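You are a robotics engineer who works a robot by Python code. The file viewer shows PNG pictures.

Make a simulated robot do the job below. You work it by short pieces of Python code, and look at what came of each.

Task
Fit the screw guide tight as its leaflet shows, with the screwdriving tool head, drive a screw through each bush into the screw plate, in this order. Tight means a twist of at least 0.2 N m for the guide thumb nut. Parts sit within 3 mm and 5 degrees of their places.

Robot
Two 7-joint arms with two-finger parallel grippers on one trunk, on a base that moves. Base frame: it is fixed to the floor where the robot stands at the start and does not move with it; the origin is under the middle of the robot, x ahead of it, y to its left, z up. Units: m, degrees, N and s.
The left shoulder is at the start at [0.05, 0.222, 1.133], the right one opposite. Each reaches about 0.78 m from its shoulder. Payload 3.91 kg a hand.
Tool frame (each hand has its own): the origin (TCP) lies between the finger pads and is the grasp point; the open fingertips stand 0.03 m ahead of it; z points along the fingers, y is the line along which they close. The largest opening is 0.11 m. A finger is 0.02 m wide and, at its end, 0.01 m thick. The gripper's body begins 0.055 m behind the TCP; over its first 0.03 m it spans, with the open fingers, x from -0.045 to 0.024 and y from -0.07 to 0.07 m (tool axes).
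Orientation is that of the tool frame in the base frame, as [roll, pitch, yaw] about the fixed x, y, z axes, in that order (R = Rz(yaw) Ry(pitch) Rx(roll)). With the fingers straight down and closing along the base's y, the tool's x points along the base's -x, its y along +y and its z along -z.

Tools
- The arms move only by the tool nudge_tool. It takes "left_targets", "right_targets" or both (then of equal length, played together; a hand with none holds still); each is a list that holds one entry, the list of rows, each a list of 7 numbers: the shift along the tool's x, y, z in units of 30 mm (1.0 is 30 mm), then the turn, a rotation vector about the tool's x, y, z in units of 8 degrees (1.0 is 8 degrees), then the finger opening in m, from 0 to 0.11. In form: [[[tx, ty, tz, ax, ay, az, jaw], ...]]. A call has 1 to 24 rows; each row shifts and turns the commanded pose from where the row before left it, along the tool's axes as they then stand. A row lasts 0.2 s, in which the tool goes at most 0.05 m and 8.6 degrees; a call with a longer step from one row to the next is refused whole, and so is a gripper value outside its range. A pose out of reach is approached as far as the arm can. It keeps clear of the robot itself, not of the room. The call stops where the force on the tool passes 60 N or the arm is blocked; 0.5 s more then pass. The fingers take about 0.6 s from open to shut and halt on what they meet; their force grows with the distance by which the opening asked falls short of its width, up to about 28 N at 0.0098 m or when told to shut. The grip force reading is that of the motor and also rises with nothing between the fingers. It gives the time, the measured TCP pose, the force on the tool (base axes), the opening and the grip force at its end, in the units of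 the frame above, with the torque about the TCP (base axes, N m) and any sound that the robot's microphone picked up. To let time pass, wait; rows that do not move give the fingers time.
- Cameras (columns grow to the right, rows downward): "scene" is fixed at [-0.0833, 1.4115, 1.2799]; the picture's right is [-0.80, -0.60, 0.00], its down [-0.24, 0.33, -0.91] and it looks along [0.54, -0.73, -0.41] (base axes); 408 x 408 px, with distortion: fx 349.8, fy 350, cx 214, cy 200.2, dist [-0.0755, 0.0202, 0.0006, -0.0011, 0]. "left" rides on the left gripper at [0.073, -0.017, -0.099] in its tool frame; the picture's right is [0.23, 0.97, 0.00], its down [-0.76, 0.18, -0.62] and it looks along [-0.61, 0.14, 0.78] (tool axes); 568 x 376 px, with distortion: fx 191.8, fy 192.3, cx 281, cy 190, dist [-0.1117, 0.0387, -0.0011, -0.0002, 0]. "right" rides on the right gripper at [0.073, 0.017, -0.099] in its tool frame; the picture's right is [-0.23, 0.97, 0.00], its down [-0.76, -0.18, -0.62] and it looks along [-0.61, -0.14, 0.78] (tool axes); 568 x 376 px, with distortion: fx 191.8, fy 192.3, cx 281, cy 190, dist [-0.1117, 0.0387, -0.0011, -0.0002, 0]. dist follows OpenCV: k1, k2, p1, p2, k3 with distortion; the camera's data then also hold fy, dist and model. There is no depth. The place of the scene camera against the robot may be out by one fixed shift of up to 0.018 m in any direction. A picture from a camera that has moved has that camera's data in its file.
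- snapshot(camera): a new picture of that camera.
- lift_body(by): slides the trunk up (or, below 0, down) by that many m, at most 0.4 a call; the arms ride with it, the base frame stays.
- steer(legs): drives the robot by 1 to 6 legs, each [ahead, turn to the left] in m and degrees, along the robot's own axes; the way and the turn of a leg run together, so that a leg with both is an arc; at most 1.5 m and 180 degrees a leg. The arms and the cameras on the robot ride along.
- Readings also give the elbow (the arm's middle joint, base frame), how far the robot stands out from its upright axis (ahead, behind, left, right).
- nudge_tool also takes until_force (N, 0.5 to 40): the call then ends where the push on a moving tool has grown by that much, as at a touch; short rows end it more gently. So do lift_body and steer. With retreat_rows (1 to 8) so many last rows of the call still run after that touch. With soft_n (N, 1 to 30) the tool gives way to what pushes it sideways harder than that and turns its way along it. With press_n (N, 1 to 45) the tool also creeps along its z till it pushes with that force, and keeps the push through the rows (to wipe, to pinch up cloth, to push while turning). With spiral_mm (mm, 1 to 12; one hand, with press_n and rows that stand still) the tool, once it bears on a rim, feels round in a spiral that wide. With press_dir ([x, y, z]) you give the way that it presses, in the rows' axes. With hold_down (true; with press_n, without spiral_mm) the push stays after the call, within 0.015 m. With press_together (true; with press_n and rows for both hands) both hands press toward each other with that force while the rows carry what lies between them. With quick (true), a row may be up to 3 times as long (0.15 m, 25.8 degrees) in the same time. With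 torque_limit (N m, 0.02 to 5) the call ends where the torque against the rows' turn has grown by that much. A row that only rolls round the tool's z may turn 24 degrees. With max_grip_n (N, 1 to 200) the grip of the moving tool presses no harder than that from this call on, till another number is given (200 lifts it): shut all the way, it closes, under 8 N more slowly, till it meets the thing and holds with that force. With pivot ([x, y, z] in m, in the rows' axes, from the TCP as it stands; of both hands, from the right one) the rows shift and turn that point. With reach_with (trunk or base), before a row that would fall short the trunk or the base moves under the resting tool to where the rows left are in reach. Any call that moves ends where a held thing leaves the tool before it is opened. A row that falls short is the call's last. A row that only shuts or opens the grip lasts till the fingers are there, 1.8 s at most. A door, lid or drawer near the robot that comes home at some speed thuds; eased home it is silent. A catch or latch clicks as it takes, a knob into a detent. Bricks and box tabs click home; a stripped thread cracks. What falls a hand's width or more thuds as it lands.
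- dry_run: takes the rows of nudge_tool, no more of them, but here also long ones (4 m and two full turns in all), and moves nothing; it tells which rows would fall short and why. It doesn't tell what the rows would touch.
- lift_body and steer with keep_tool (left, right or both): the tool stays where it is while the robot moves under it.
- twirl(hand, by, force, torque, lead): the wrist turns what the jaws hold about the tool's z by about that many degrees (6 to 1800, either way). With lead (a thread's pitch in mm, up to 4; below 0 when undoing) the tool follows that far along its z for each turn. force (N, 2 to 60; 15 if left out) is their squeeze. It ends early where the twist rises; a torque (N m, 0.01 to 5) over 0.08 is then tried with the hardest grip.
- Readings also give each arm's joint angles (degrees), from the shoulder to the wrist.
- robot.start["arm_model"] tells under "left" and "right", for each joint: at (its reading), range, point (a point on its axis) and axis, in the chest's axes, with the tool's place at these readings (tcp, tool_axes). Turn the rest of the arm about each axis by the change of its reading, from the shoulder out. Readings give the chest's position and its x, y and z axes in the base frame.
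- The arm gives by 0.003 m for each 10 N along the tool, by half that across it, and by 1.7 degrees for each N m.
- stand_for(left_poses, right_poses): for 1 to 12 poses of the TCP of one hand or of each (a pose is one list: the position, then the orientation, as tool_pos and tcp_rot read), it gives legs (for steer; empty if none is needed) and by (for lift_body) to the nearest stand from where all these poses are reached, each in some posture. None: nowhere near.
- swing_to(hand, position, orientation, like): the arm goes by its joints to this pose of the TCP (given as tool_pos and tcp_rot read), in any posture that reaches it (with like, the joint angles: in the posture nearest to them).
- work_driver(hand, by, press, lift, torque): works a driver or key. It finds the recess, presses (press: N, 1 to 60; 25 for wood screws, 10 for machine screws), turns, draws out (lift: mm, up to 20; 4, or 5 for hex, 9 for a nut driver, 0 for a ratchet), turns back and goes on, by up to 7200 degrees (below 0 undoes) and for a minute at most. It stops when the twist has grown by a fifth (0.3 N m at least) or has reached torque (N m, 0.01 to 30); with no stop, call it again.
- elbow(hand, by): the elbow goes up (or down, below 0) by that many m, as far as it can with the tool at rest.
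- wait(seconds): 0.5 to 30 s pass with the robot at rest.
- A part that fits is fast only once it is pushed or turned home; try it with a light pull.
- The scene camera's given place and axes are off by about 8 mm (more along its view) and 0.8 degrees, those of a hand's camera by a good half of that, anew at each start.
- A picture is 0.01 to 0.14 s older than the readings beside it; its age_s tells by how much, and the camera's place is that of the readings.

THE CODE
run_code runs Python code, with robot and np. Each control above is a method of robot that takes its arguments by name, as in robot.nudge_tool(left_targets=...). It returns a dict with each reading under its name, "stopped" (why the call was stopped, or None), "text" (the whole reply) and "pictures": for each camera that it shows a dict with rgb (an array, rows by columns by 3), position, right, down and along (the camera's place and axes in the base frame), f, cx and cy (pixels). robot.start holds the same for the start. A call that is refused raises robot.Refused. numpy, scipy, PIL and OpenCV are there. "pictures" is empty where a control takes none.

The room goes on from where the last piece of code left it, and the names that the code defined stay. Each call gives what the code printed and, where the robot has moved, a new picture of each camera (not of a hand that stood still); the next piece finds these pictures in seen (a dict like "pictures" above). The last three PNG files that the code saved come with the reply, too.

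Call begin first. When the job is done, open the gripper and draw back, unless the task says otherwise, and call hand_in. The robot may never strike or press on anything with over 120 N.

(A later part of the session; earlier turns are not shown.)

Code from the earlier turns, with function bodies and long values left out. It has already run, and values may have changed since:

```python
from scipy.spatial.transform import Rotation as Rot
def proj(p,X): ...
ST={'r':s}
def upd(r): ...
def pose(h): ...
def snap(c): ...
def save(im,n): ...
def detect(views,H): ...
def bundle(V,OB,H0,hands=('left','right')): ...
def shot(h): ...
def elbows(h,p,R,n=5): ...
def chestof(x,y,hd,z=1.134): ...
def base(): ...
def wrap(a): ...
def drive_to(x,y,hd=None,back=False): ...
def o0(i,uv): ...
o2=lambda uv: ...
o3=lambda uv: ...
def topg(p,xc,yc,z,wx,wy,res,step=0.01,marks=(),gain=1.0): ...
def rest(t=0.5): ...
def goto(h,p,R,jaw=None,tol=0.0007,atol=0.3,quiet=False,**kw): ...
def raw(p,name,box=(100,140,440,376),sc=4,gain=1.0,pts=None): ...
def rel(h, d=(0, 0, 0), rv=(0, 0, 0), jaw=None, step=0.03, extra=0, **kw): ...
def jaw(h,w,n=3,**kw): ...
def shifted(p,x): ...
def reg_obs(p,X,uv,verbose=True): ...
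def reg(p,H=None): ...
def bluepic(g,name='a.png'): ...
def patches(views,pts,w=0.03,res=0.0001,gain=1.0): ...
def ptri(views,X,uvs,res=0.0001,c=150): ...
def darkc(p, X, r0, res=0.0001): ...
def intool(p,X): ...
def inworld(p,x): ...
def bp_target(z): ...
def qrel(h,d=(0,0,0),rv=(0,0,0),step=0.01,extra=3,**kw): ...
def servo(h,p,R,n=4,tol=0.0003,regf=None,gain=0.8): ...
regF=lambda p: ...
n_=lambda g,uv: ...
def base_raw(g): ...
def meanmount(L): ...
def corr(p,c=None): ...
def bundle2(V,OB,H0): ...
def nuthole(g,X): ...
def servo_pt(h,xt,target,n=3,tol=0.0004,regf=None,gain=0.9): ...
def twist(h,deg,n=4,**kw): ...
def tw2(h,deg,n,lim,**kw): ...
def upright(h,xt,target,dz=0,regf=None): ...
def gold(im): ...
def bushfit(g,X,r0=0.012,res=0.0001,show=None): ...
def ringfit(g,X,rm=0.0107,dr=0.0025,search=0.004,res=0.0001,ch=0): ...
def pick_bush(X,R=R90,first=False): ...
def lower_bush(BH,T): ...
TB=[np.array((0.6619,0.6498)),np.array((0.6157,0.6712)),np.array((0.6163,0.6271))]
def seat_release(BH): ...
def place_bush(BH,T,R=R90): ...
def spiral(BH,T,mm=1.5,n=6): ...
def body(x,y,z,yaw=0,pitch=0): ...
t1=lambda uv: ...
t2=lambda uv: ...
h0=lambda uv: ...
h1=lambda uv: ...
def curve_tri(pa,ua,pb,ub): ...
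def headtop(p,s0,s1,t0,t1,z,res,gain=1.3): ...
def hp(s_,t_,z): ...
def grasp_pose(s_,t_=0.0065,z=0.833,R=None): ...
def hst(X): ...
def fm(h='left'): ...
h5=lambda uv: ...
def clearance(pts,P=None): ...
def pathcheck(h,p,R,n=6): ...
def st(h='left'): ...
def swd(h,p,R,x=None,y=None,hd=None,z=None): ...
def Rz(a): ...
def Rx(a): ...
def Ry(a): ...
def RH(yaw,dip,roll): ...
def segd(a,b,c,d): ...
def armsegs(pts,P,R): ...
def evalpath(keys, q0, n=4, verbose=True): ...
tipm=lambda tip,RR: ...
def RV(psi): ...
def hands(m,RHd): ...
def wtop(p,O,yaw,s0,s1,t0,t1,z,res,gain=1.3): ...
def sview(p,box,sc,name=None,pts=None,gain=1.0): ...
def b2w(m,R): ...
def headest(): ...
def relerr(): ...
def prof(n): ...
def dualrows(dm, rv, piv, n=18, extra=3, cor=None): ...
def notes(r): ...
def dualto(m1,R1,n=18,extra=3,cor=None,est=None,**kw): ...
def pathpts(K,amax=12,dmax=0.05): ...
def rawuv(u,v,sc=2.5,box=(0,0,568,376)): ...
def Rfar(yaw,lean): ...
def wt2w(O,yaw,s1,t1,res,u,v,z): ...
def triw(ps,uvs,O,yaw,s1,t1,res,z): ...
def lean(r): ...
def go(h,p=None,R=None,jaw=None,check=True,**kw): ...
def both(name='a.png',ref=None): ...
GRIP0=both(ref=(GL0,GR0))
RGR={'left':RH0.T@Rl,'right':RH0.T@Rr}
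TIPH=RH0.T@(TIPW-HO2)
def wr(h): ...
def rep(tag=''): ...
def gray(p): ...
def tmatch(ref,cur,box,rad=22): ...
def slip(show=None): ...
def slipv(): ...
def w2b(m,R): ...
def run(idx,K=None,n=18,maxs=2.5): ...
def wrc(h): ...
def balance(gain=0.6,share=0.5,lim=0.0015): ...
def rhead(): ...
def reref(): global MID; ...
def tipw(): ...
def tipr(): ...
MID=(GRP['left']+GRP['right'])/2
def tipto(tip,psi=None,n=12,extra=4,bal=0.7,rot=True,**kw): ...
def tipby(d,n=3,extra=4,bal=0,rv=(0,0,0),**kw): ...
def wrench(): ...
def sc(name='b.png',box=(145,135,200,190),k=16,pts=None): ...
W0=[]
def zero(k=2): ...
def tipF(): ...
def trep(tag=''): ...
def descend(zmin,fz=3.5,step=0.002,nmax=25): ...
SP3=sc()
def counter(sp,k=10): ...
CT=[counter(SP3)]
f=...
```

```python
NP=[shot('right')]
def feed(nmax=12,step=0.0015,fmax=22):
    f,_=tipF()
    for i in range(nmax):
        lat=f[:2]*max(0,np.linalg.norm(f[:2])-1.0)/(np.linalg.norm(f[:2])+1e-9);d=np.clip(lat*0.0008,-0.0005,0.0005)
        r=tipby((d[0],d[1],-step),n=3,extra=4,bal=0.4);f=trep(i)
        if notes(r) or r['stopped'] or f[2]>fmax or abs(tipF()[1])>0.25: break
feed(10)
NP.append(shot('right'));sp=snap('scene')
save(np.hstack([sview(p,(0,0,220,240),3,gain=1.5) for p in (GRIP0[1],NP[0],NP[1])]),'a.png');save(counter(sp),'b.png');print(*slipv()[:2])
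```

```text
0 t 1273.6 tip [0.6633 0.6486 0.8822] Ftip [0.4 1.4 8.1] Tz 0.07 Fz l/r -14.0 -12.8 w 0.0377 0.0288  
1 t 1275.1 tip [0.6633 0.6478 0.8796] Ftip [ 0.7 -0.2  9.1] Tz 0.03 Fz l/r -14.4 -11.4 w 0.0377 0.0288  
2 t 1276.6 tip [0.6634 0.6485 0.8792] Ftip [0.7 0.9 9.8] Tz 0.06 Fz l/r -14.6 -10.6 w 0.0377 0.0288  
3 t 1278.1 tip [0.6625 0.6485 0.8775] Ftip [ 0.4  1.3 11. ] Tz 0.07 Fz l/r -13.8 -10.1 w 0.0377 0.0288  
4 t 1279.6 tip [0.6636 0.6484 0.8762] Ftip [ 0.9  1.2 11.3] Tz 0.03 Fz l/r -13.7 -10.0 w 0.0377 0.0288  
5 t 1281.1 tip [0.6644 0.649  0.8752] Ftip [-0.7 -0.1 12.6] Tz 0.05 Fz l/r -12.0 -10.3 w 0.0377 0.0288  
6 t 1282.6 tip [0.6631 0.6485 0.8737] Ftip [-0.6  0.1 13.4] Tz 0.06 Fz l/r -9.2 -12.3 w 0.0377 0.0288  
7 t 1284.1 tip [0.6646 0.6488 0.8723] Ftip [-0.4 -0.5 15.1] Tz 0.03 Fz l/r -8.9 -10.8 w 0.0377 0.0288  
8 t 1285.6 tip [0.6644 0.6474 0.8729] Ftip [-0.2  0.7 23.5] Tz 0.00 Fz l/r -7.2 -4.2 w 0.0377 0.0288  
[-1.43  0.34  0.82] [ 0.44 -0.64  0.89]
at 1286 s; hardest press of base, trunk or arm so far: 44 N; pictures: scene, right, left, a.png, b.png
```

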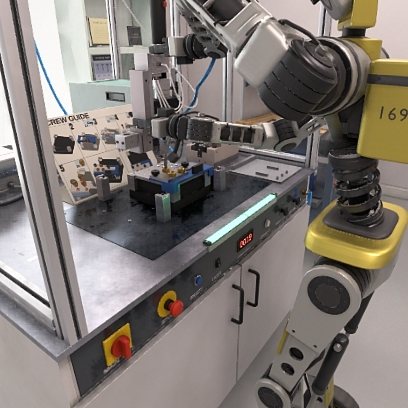

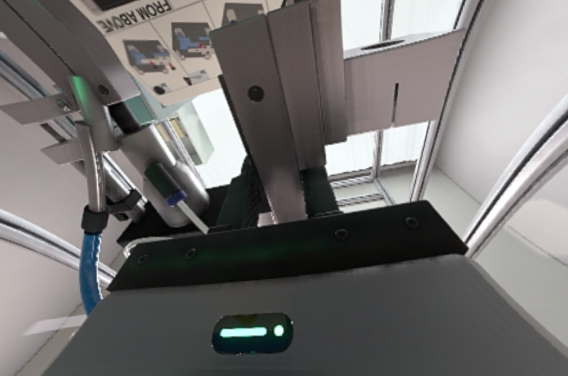

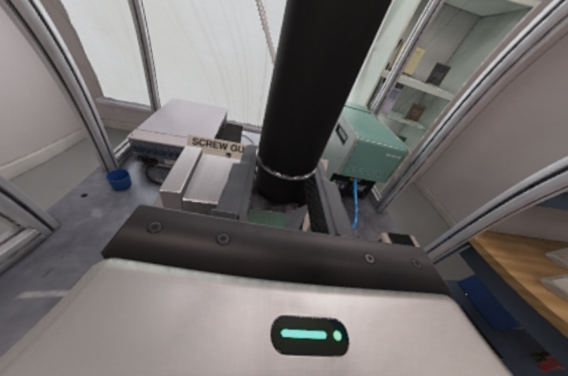

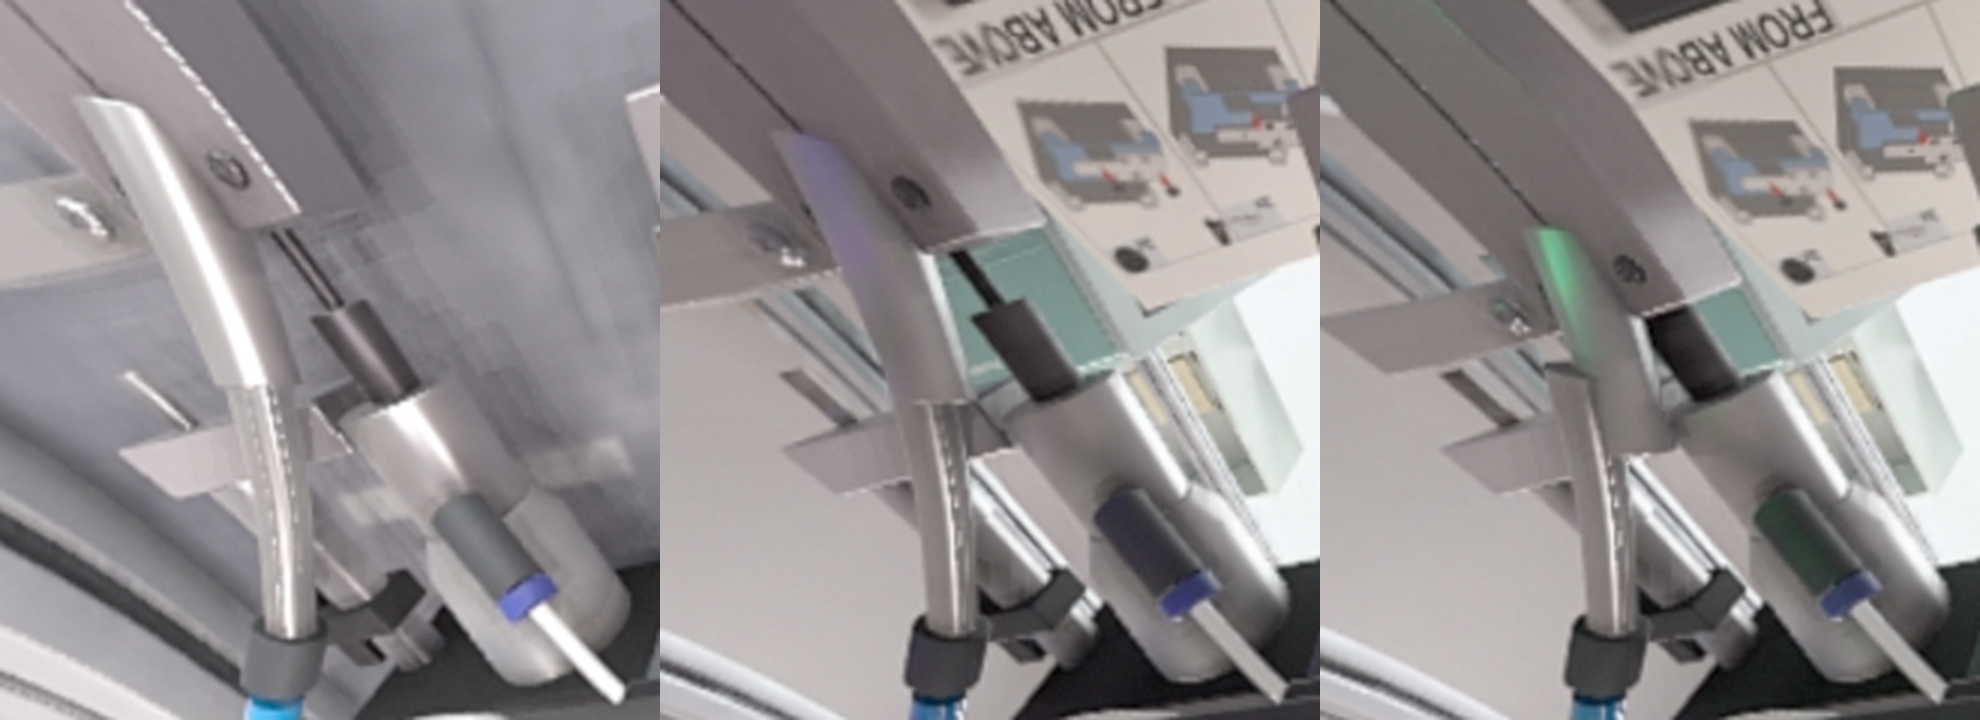

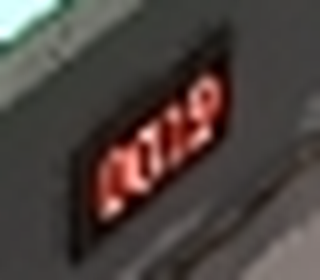

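```python
def bar(sp):
    uv=np.round(proj(sp,np.array([[0.405,0.70,0.806]]))).astype(int).ravel();return sp['rgb'][226:231,228:234].reshape(-1,3).mean(0).round()
def barview(sp): return sview(sp,(200,188,290,258),4)
V1=[barview(sp)]
r=upd(robot.wait(seconds=1.5));trep('hold');V1.append(barview(snap('scene')))
def rise(ztop=0.94):
    f,_=tipF()
    for i in range(12):
        z=tipw()[2]
        if z>ztop-0.002: break
        lat=f[:2]*max(0,np.linalg.norm(f[:2])-0.5)/(np.linalg.norm(f[:2])+1e-9);d=np.clip(lat*0.0008,-0.0007,0.0007)
        dz=min(0.006 if z<0.915 else 0.02,ztop-z)
        r=tipby((d[0],d[1],dz),n=6,extra=3,bal=0.7);f=trep(i)
        if r['stopped'] or f[2]<-4: print('HALT');break
rise()
sp=sc();V1.append(barview(sp));save(np.hstack(V1),'a.png');print(*slipv()[:2])
```

```text
hold t 1287.2 tip [0.6638 0.6472 0.8729] Ftip [ 0.1  1.1 25.9] Tz -0.01 Fz l/r -6.9 -2.2 w 0.0377 0.0288  
0 t 1289.1 tip [0.6634 0.6492 0.8762] Ftip [ 0.2  1.8 11.6] Tz 0.06 Fz l/r -10.9 -12.4 w 0.0377 0.0288  
1 t 1291.0 tip [0.6627 0.6483 0.8819] Ftip [-0.1 -1.7  8. ] Tz 0.03 Fz l/r -14.3 -12.6 w 0.0377 0.0288  
2 t 1292.9 tip [0.6627 0.6487 0.8859] Ftip [0.1 0.4 5.2] Tz 0.04 Fz l/r -11.6 -18.0 w 0.0377 0.0288  
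3 t 1294.8 tip [0.6628 0.6492 0.8922] Ftip [-0.4  0.2  0.5] Tz 0.01 Fz l/r -16.6 -17.8 w 0.0377 0.0288  
4 t 1296.7 tip [0.6629 0.6482 0.8981] Ftip [ 0.  -0.1 -0.3] Tz 0.00 Fz l/r -18.7 -16.5 w 0.0377 0.0288  
5 t 1298.6 tip [0.6614 0.6489 0.9038] Ftip [ 0.1 -0.1  0.1] Tz 0.01 Fz l/r -18.4 -16.4 w 0.0377 0.0288  
6 t 1300.5 tip [0.6628 0.6496 0.9103] Ftip [-0.2  0.   0.1] Tz 0.05 Fz l/r -18.4 -16.4 w 0.0377 0.0288  
7 t 1302.4 tip [0.6639 0.6487 0.9147] Ftip [-0.1 -0.   0.3] Tz 0.00 Fz l/r -18.0 -16.6 w 0.0377 0.0288  
8 t 1304.3 tip [0.6625 0.6501 0.9223] Ftip [ 0.  -0.1 -0.3] Tz -0.00 Fz l/r -17.7 -17.5 w 0.0377 0.0288  
9 t 1306.2 tip [0.662  0.6497 0.9401] Ftip [-0.1 -0.2  0.2] Tz 0.06 Fz l/r -16.9 -17.8 w 0.0377 0.0288  
[-0.42  0.78  0.83] [ 0.59 -0.63  0.89]
at 1306 s; hardest press of base, trunk or arm so far: 44 N; pictures: scene, right, left, b.png, a.png
```

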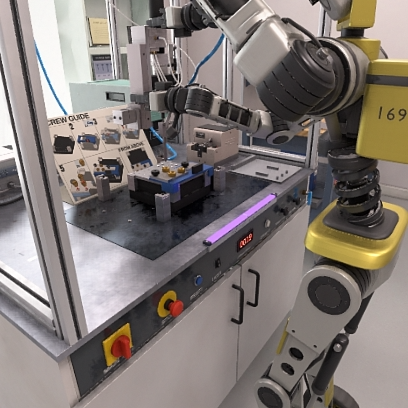

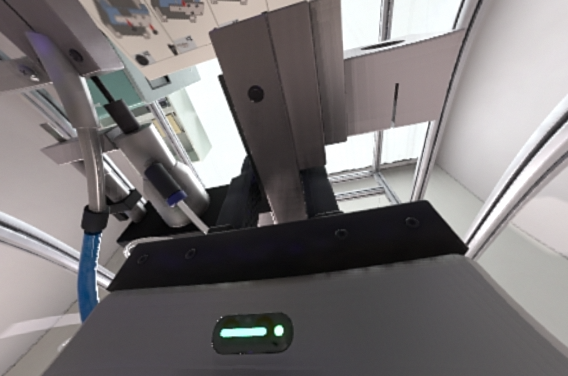

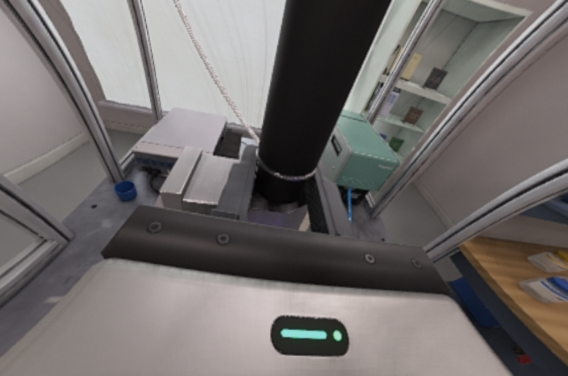

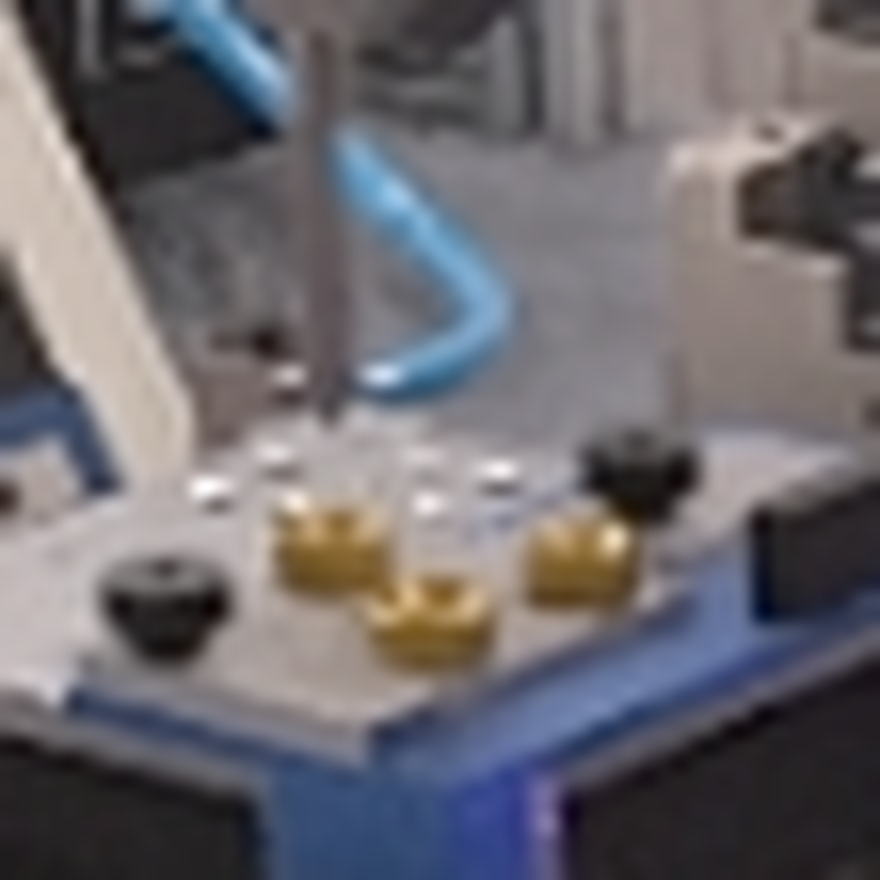

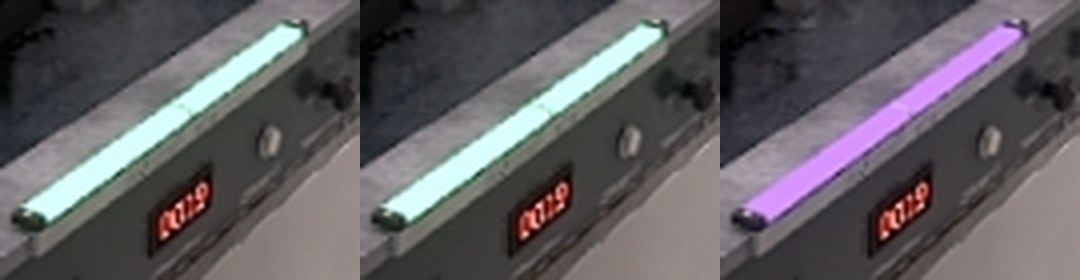

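```python
OFF=np.array([0.0014,-0.0016])
T=np.array(TB[1])+OFF
r=tipto((*T,0.94),n=16);rep('a')
r=tipto((*T,0.929),n=8);rep('b');print(*slipv()[:2],headest()[1][:,0],tipr(),T,ST['r']['left_joint angles'],ST['r']['right_joint angles'])
sp=sc()
```

```text
a l F[18.5  0.6 -0.3] M[ 0.02 -0.3  -0.09] w37.7 | r F[16.5 -0.6  0.5] M[-0.03 -0.12 -0.15] w28.8 | tot [ -0.2   0.2 -35. ] com [15. 59. 24.] tip [0.617  0.6696 0.9385] rel [ 1.8 -0.2 -1.2] [-0.6  0.6 -0. ]  
b l F[18.2  2.9 -0.5] M[ 0.05 -0.28  0.11] w37.7 | r F[16.7 -2.7  0. ] M[ 0.04 -0.12  0.17] w28.8 | tot [  0.6  -0.3 -34.9] com [15. 56. 25.] tip [0.6176 0.6684 0.9307] rel [2.  1.8 1. ] [-0.8  0.6  0.1]  
[-1.71  0.77  0.81] [ 0.56 -0.72  0.91] [ 0.0018 -0.0027 -1.    ] [0.6187 0.6674 0.9298] [0.6171 0.6696] [139.1, 6.3, -117.2, 103.8, 44.5, -72.5, -66.2] [49.8, 2.6, -67.8, 100.3, -36.0, -80.5, 67.4]
at 1313 s; hardest press of base, trunk or arm so far: 44 N; pictures: scene, right, left, b.png
```

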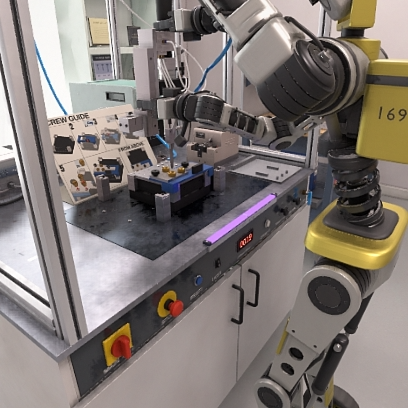

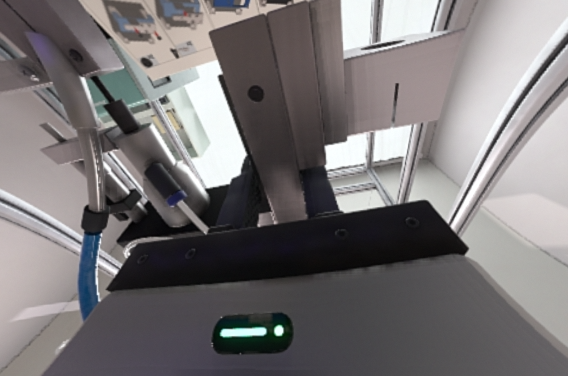

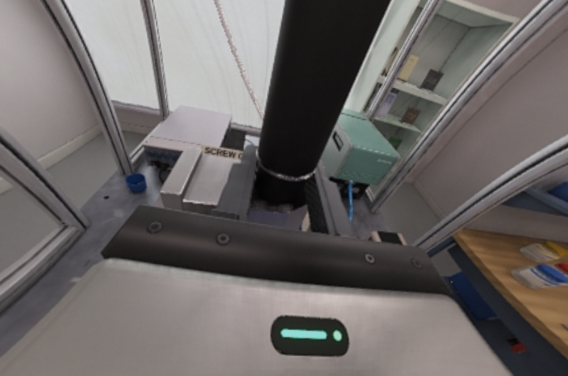

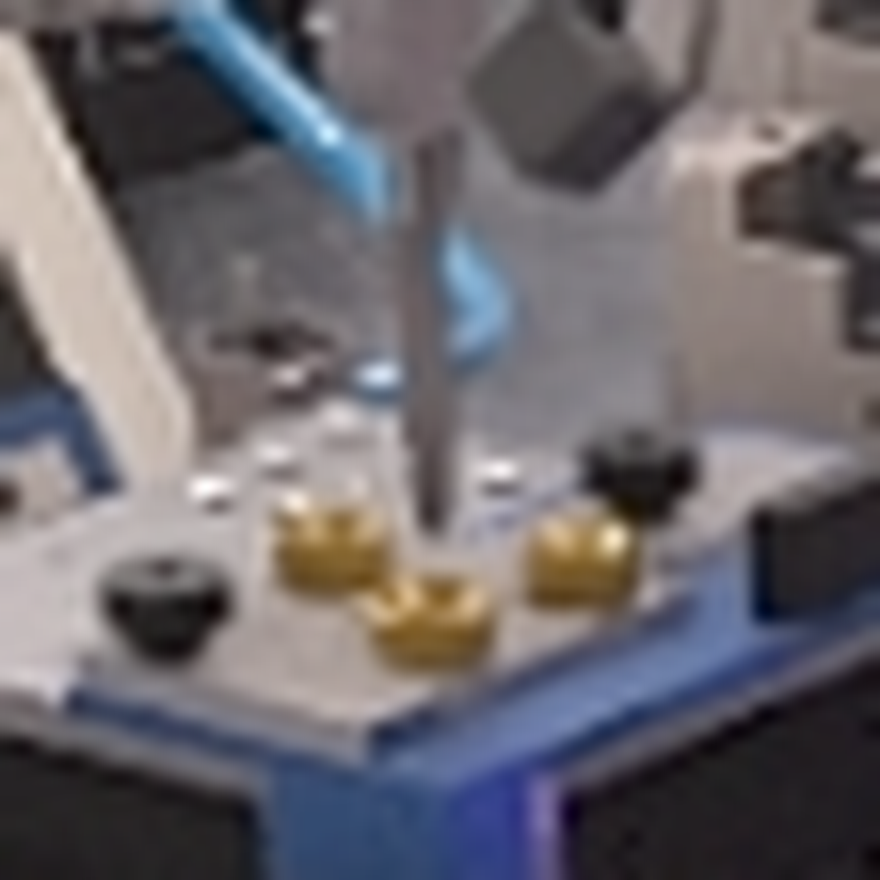

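```python
zero(3)
r=tipby((-0.0003,0.0006,-0.009),n=8,bal=0.5);trep()
descend(0.882,step=0.003,nmax=26)
sp=sc();print(*slipv()[:2])
```

```text
t 1317.1 tip [0.6168 0.6714 0.9221] Ftip [ 0.2  0.  -0.2] Tz 0.05 Fz l/r -18.8 -16.4 w 0.0377 0.0288  
0 t 1319.4 tip [0.6166 0.6688 0.9182] Ftip [ 0. -0.  0.] Tz -0.01 Fz l/r -17.7 -17.2 w 0.0377 0.0288  
1 t 1320.9 tip [0.6167 0.6708 0.9137] Ftip [0.3 0.1 0.2] Tz 0.01 Fz l/r -14.4 -20.3 w 0.0377 0.0288  
2 t 1322.4 tip [0.6174 0.6711 0.9119] Ftip [ 0.1 -0.2  0.2] Tz 0.04 Fz l/r -14.6 -20.2 w 0.0377 0.0288  
3 t 1323.9 tip [0.6177 0.6702 0.9084] Ftip [0.3 0.1 0.3] Tz -0.00 Fz l/r -17.0 -17.6 w 0.0377 0.0288  
4 t 1325.4 tip [0.6161 0.6704 0.9058] Ftip [ 0.3 -0.1  0.1] Tz -0.04 Fz l/r -17.6 -17.2 w 0.0377 0.0288  
5 t 1326.9 tip [0.617  0.6708 0.9028] Ftip [ 0.2 -0.1  0.1] Tz 0.00 Fz l/r -19.2 -15.8 w 0.0377 0.0288  
6 t 1328.5 tip [0.6154 0.6706 0.8997] Ftip [-0.1  0.   0.5] Tz 0.01 Fz l/r -19.9 -14.6 w 0.0377 0.0288  
7 t 1330.0 tip [0.6173 0.6698 0.8961] Ftip [-0.  -0.   0.6] Tz 0.03 Fz l/r -19.1 -15.3 w 0.0377 0.0288  
8 t 1331.9 tip [0.617  0.6707 0.8956] Ftip [-0.4 -0.5  0.2] Tz 0.05 Fz l/r -17.2 -17.6 w 0.0377 0.0288  
9 t 1333.4 tip [0.6162 0.6707 0.8949] Ftip [-0.5 -0.3  0.2] Tz 0.03 Fz l/r -15.5 -19.3 w 0.0377 0.0288  
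10 t 1334.9 tip [0.6155 0.6714 0.8944] Ftip [-0.2 -0.4  0.2] Tz -0.06 Fz l/r -17.2 -17.6 w 0.0377 0.0288  
11 t 1336.4 tip [0.6159 0.6705 0.8927] Ftip [0.  0.3 0.2] Tz 0.01 Fz l/r -18.3 -16.4 w 0.0377 0.0288  
12 t 1337.9 tip [0.6161 0.6706 0.8921] Ftip [-0.2 -0.1  0.5] Tz -0.00 Fz l/r -17.3 -17.1 w 0.0377 0.0288  
13 t 1339.4 tip [0.6155 0.6706 0.8901] Ftip [-0.3  0.1  0.4] Tz 0.07 Fz l/r -16.3 -18.2 w 0.0377 0.0288  
14 t 1340.9 tip [0.6157 0.6705 0.8901] Ftip [-0.1 -0.   0.5] Tz -0.01 Fz l/r -16.9 -17.5 w 0.0377 0.0288  
15 t 1342.4 tip [0.6163 0.6705 0.8893] Ftip [-0.5  0.5  0.6] Tz 0.03 Fz l/r -16.7 -17.6 w 0.0377 0.0288  
16 t 1343.9 tip [0.6154 0.6704 0.8882] Ftip [-0.5  0.8  0.5] Tz 0.02 Fz l/r -17.5 -17.0 w 0.0377 0.0288  
17 t 1345.8 tip [0.6152 0.6706 0.8879] Ftip [ 0.1 -1.7 -0.2] Tz -0.01 Fz l/r -17.3 -17.9 w 0.0377 0.0288  
18 t 1347.3 tip [0.614  0.6709 0.8868] Ftip [ 1.2 -1.2  0.7] Tz -0.01 Fz l/r -16.4 -17.9 w 0.0377 0.0288  
19 t 1349.0 tip [0.6152 0.6716 0.886 ] Ftip [-0.3  1.4  6. ] Tz 0.05 Fz l/r -14.9 -14.0 w 0.0377 0.0288  
axial
[-1.7   1.26  0.79] [ 0.45 -0.37  0.92]
at 1349 s; hardest press of base, trunk or arm so far: 44 N; pictures: scene, right, left, b.png
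```

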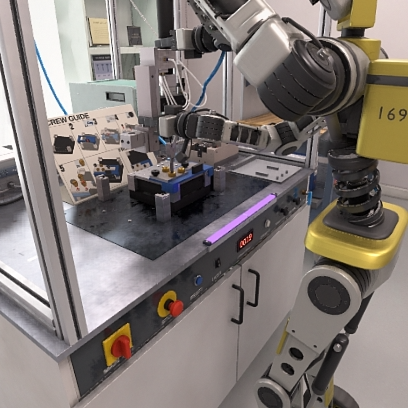

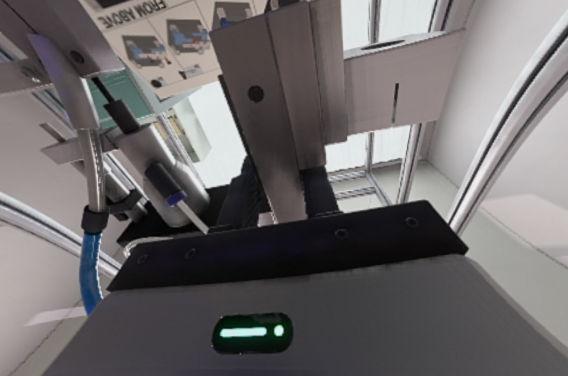

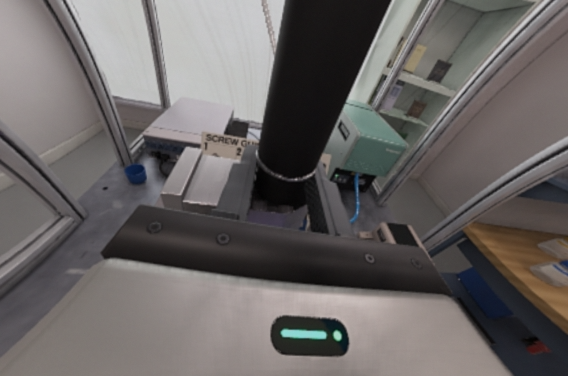

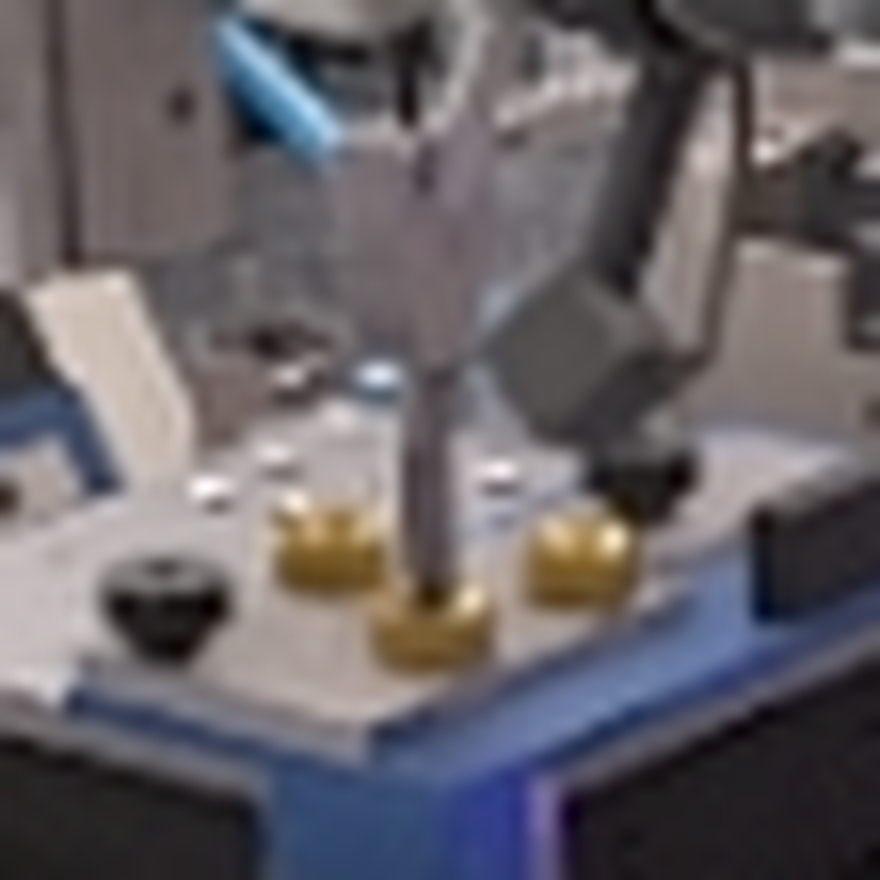

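```python
print(headest()[1][:,0])
def lamp(sp): return sp['rgb'][217:220,241:244].reshape(-1,3).mean(0).round()
def feed(nmax=14,step=0.0015,fmax=22):
    f,_=tipF()
    for i in range(nmax):
        lat=f[:2]*max(0,np.linalg.norm(f[:2])-1.0)/(np.linalg.norm(f[:2])+1e-9);d=np.clip(lat*0.0008,-0.0005,0.0005)
        r=tipby((d[0],d[1],-(step if f[2]<14 else 0.001)),n=3,extra=4,bal=0.4);f=trep(i);print('    lamp',lamp(r['pictures']['scene'] if 'scene' in r['pictures'] else snap('scene')))
        if notes(r) or r['stopped'] or f[2]>fmax or abs(tipF()[1])>0.25: break
feed()
r=upd(robot.wait(seconds=1.5));trep('hold');sp=snap('scene');V1.append(barview(sp));save(np.hstack(V1[-2:]),'a.png');print(*slipv()[:2])
```

```text
[-0.0037  0.0071 -1.    ]
0 t 1350.5 tip [0.6158 0.6715 0.8858] Ftip [-0.1  1.5  6.1] Tz -0.00 Fz l/r -14.5 -14.4 w 0.0377 0.0288  
    lamp [216. 150. 254.]
1 t 1352.0 tip [0.6159 0.672  0.8835] Ftip [-0.7 -0.5  7.7] Tz -0.02 Fz l/r -13.0 -14.3 w 0.0377 0.0288  
    lamp [216. 149. 253.]
2 t 1353.5 tip [0.6155 0.6714 0.8827] Ftip [-0.9 -0.3  8.5] Tz 0.01 Fz l/r -14.6 -12.0 w 0.0377 0.0288  
    lamp [216. 150. 254.]
3 t 1355.0 tip [0.6143 0.6717 0.8804] Ftip [-0.7  0.4  9.7] Tz 0.02 Fz l/r -14.7 -10.6 w 0.0377 0.0288  
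    lamp [217. 149. 254.]
4 t 1356.5 tip [0.6143 0.671  0.8791] Ftip [-1.   0.6 10. ] Tz 0.03 Fz l/r -14.8 -10.1 w 0.0377 0.0288  
    lamp [217. 255. 255.]
5 t 1358.0 tip [0.6138 0.6707 0.8778] Ftip [-0.6  1.  10.7] Tz 0.03 Fz l/r -14.8 -9.5 w 0.0377 0.0288  
    lamp [217. 255. 254.]
6 t 1359.5 tip [0.6152 0.6714 0.8756] Ftip [-1.6  0.4 12. ] Tz -0.01 Fz l/r -10.5 -12.4 w 0.0377 0.0288  
    lamp [217. 255. 254.]
7 t 1361.0 tip [0.615  0.6712 0.8748] Ftip [-0.3 -0.6 12.7] Tz 0.02 Fz l/r -9.3 -13.0 w 0.0377 0.0288  
    lamp [218. 255. 255.]
8 t 1362.5 tip [0.614  0.671  0.8741] Ftip [ 0.1  0.1 13.4] Tz 0.00 Fz l/r -9.7 -11.8 w 0.0377 0.0288  
    lamp [217. 255. 254.]
9 t 1364.0 tip [0.6143 0.6705 0.8722] Ftip [-0.3  0.9 19.8] Tz 0.03 Fz l/r -7.6 -7.6 w 0.0377 0.0288  
    lamp [217. 255. 254.]
10 t 1365.5 tip [0.6145 0.6708 0.8731] Ftip [ 1.   1.4 27.3] Tz -0.09 Fz l/r -3.4 -4.2 w 0.0377 0.0288  
    lamp [217. 255. 254.]
hold t 1367.0 tip [0.615  0.6708 0.8731] Ftip [ 1.   1.4 28.2] Tz 0.03 Fz l/r -2.7 -4.0 w 0.0377 0.0288  
[-0.74  1.67  0.82] [ 0.43 -0.3   0.89]
at 1367 s; hardest press of base, trunk or arm so far: 44 N; pictures: scene, right, left, a.png
```

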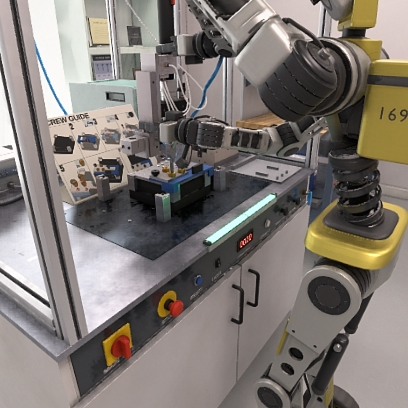

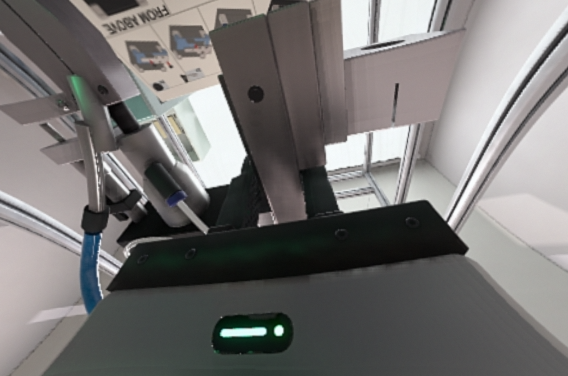

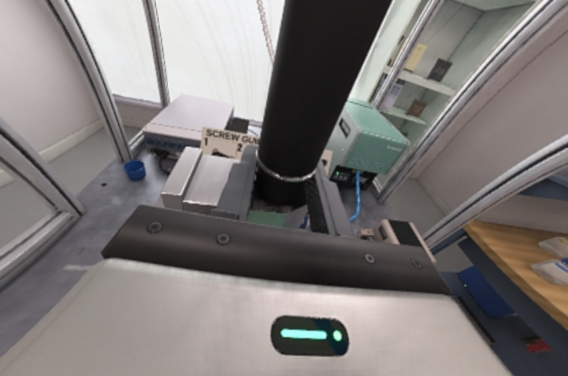

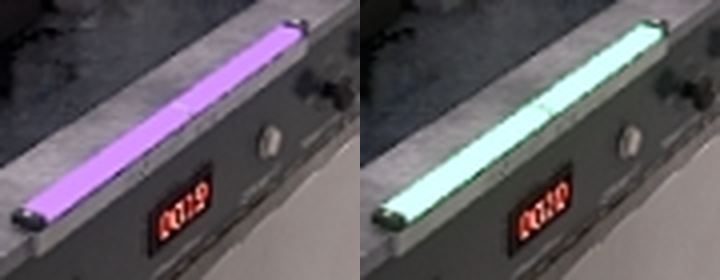

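```python
rise(0.94)
OFF=np.array([0.0002,-0.0007]);T=np.array(TB[2])+OFF
r=tipto((*T,0.94),n=14);rep('a')
r=tipto((*T,0.929),n=8);rep('b');print(*slipv()[:2],headest()[1][:,0],tipr(),T,ST['r']['left_joint angles'],ST['r']['right_joint angles'])
sp=sc();print(lamp(sp))
```

```text
0 t 1368.9 tip [0.6151 0.6714 0.878 ] Ftip [-0.5 -0.7 11.5] Tz 0.05 Fz l/r -10.1 -13.3 w 0.0377 0.0288  
1 t 1370.8 tip [0.6148 0.6703 0.8826] Ftip [-1.4 -0.8  7.8] Tz 0.01 Fz l/r -11.4 -15.7 w 0.0377 0.0288  
2 t 1372.7 tip [0.614  0.6712 0.8872] Ftip [-0.7 -0.7  2.5] Tz 0.04 Fz l/r -14.6 -17.9 w 0.0377 0.0288  
3 t 1374.6 tip [0.6151 0.6714 0.8931] Ftip [-1.  -0.5 -0.1] Tz 0.05 Fz l/r -16.8 -18.3 w 0.0377 0.0288  
4 t 1376.5 tip [0.6133 0.6714 0.8994] Ftip [-0.2 -0.6  0.2] Tz -0.03 Fz l/r -17.1 -17.6 w 0.0377 0.0288  
5 t 1379.0 tip [0.6122 0.6725 0.9045] Ftip [ 0.1 -0.7  0.1] Tz 0.05 Fz l/r -17.7 -17.2 w 0.0377 0.0288  
6 t 1381.0 tip [0.6127 0.672  0.9109] Ftip [0.1 0.3 0.5] Tz -0.02 Fz l/r -17.9 -16.6 w 0.0377 0.0288  
7 t 1382.9 tip [0.6125 0.671  0.917 ] Ftip [ 0.1 -0.3 -0.2] Tz 0.05 Fz l/r -17.4 -17.8 w 0.0377 0.0288  
8 t 1385.0 tip [0.612  0.6713 0.9373] Ftip [-0.  -0.4 -0.5] Tz 0.02 Fz l/r -16.8 -18.6 w 0.0377 0.0288  
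9 t 1386.9 tip [0.6123 0.6726 0.9391] Ftip [ 0.1 -0.1  0.3] Tz -0.08 Fz l/r -17.8 -16.8 w 0.0377 0.0288  
a l F[18.2  2.6 -1.3] M[ 0.04 -0.25  0.08] w37.9 | r F[16.9 -2.5  1.1] M[ 0.04 -0.02  0.16] w28.8 | tot [  0.2  -0.1 -35.1] com [15. 56. 24.] tip [0.6165 0.6233 0.9403] rel [ 2.1  0.  -3.7] [-1.2  2.9  0.5]  
b l F[18.2  0.8 -0.3] M[ 0.07 -0.29 -0.16] w37.9 | r F[16.7 -0.9  0. ] M[-0.06 -0.16 -0.  ] w28.8 | tot [  0.2   0.3 -34.9] com [15. 57. 24.] tip [0.6163 0.6293 0.9295] rel [ 1.6  2.2 -3.4] [-1.   2.6  0.6]  
[-1.55  2.52  0.76] [ 0.4  -0.09  0.91] [-0.002   0.0038 -1.    ] [0.6235 0.6275 0.9295] [0.6165 0.6264] [138.0, -1.1, -115.3, 95.9, 48.8, -72.8, -68.6] [47.9, 10.4, -65.9, 107.0, -34.8, -78.0, 67.4]
[217. 150. 255.]
at 1393 s; hardest press of base, trunk or arm so far: 44 N; pictures: scene, right, left, b.png
```

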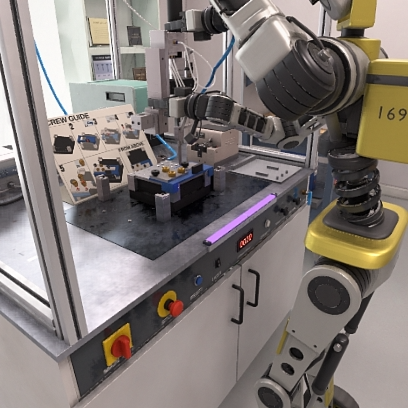

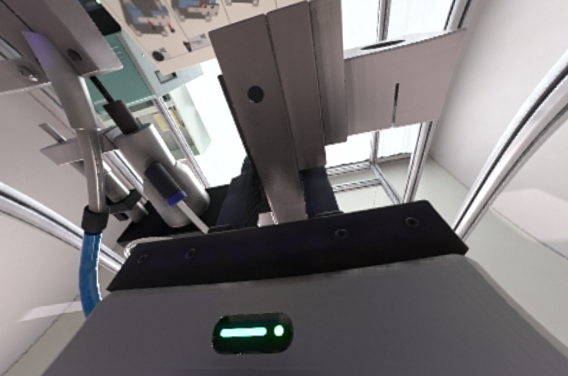

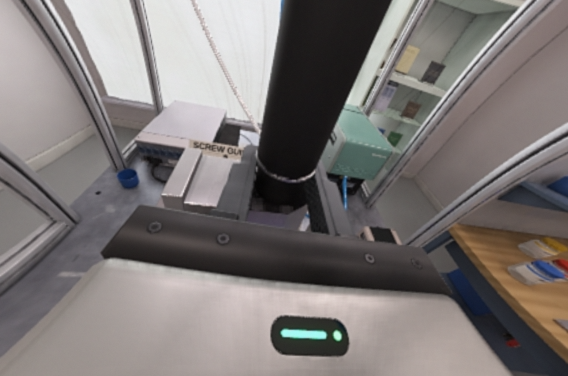

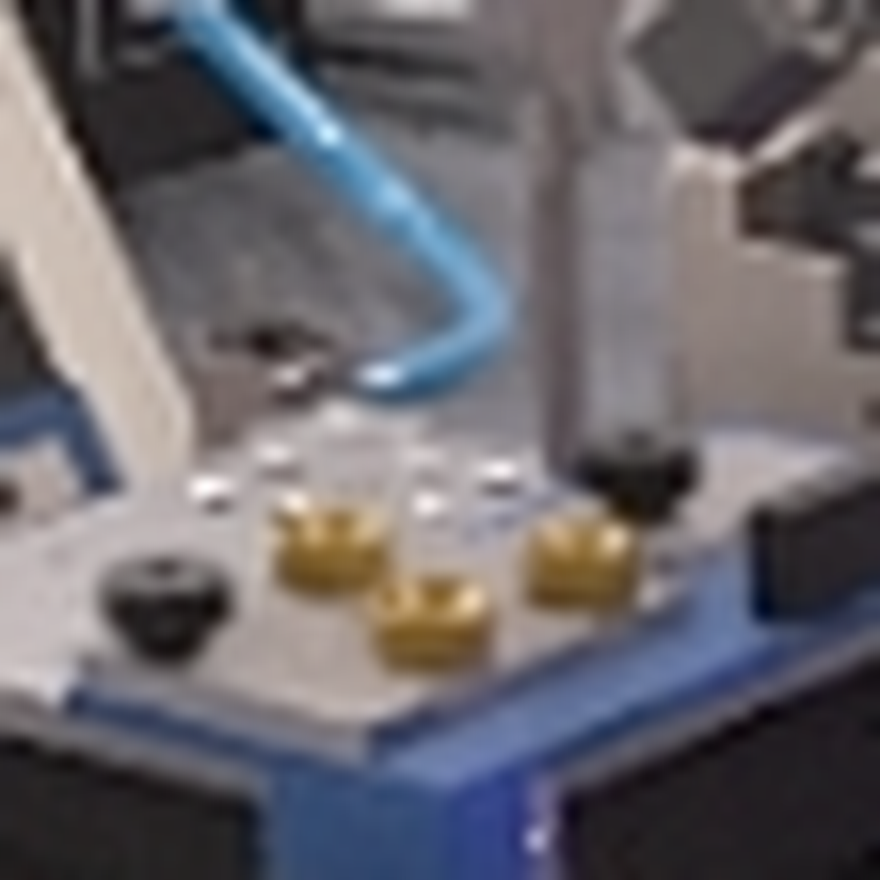

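```python
reref()
def balance(gain=0.6,share=0.5,lim=0.0015,back=0.0):
    (pl,Fl,Ml),(pr,Fr,Mr)=wrc('left'),wrc('right');u=(pr-pl)/np.linalg.norm(pr-pl)
    tot=(Fl+Fr)@u
    e=Fr@u-share*tot;e=np.sign(e)*max(0,abs(e)-0.8)
    d=np.clip(e*0.00017*gain*1.2,-lim,lim)
    Mu=(Ml+Mr)@u;cor={};Rh=rhead()[1]
    for h,M,F,sh,sg in (('left',Ml,Fl,0.3,-1),('right',Mr,Fr,0.7,1)):
        eM=M-sh*Mu*u;n=np.linalg.norm(eM);eM=eM*max(0,n-0.06)/(n+1e-9)
        rv=np.clip(eM*1.7*gain,-0.5,0.5)
        if h=='left':   # only follow about the finger axis; hold the other two to the right hand
            v=Rh.T@rv;cur=np.degrees(Rot.from_matrix(Rh.T@pose('left')[1]@RGR['left'].T).as_rotvec())
            v[:2]=np.clip(-0.3*cur[:2],-0.3,0.3);rv=Rh@v
        cor[h]=(sg*d*u,np.radians(rv))
    return cor
OFF=np.array([0.0015,-0.0013]);T=np.array(TB[2])+OFF
r=tipto((*T,0.929),n=8);rep('a');print(tipr())
r=tipto((*T,0.927),n=4);rep('b');print(*slipv()[:2],headest()[1][:,0],tipr(),T)
sp=sc();gl=shot('left');save(np.hstack([raw(x,None,box=(220,130,380,260),sc=5,gain=1.8) for x in (GRIP0[0],gl)]),'a.png')
```

```text
left grip in head frame [-81.9  86.2  38.9] [ 3.9 -6.7 -0.3]
a l F[16.3  0.4  0.7] M[ 0.05 -0.28  0.01] w37.9 | r F[18.5 -0.9 -0.8] M[-0.16 -0.46 -0.11] w28.8 | tot [  0.1   0.5 -34.8] com [15. 50. 21.] tip [0.6184 0.6239 0.9276] rel [ 1.  -3.   1.2] [ 0.  -0.6 -0.4]  
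[0.6166 0.6261 0.9268]
b l F[17.6  1.  -0.4] M[ 0.1  -0.28 -0.05] w37.9 | r F[17.5 -1.6  0.8] M[-0.05 -0.13 -0.04] w28.8 | tot [ -0.4   0.4 -35. ] com [15. 56. 23.] tip [0.6173 0.6255 0.928 ] rel [ 1.1 -0.8  1.2] [-0.1 -0.3 -0.3]  
[-2.12  2.4   0.76] [ 0.5  -0.14  0.89] [ 0.0006 -0.0033 -1.    ] [0.6163 0.6265 0.9272] [0.6178 0.6258]
at 1397 s; hardest press of base, trunk or arm so far: 44 N; pictures: scene, right, left, b.png, a.png
```

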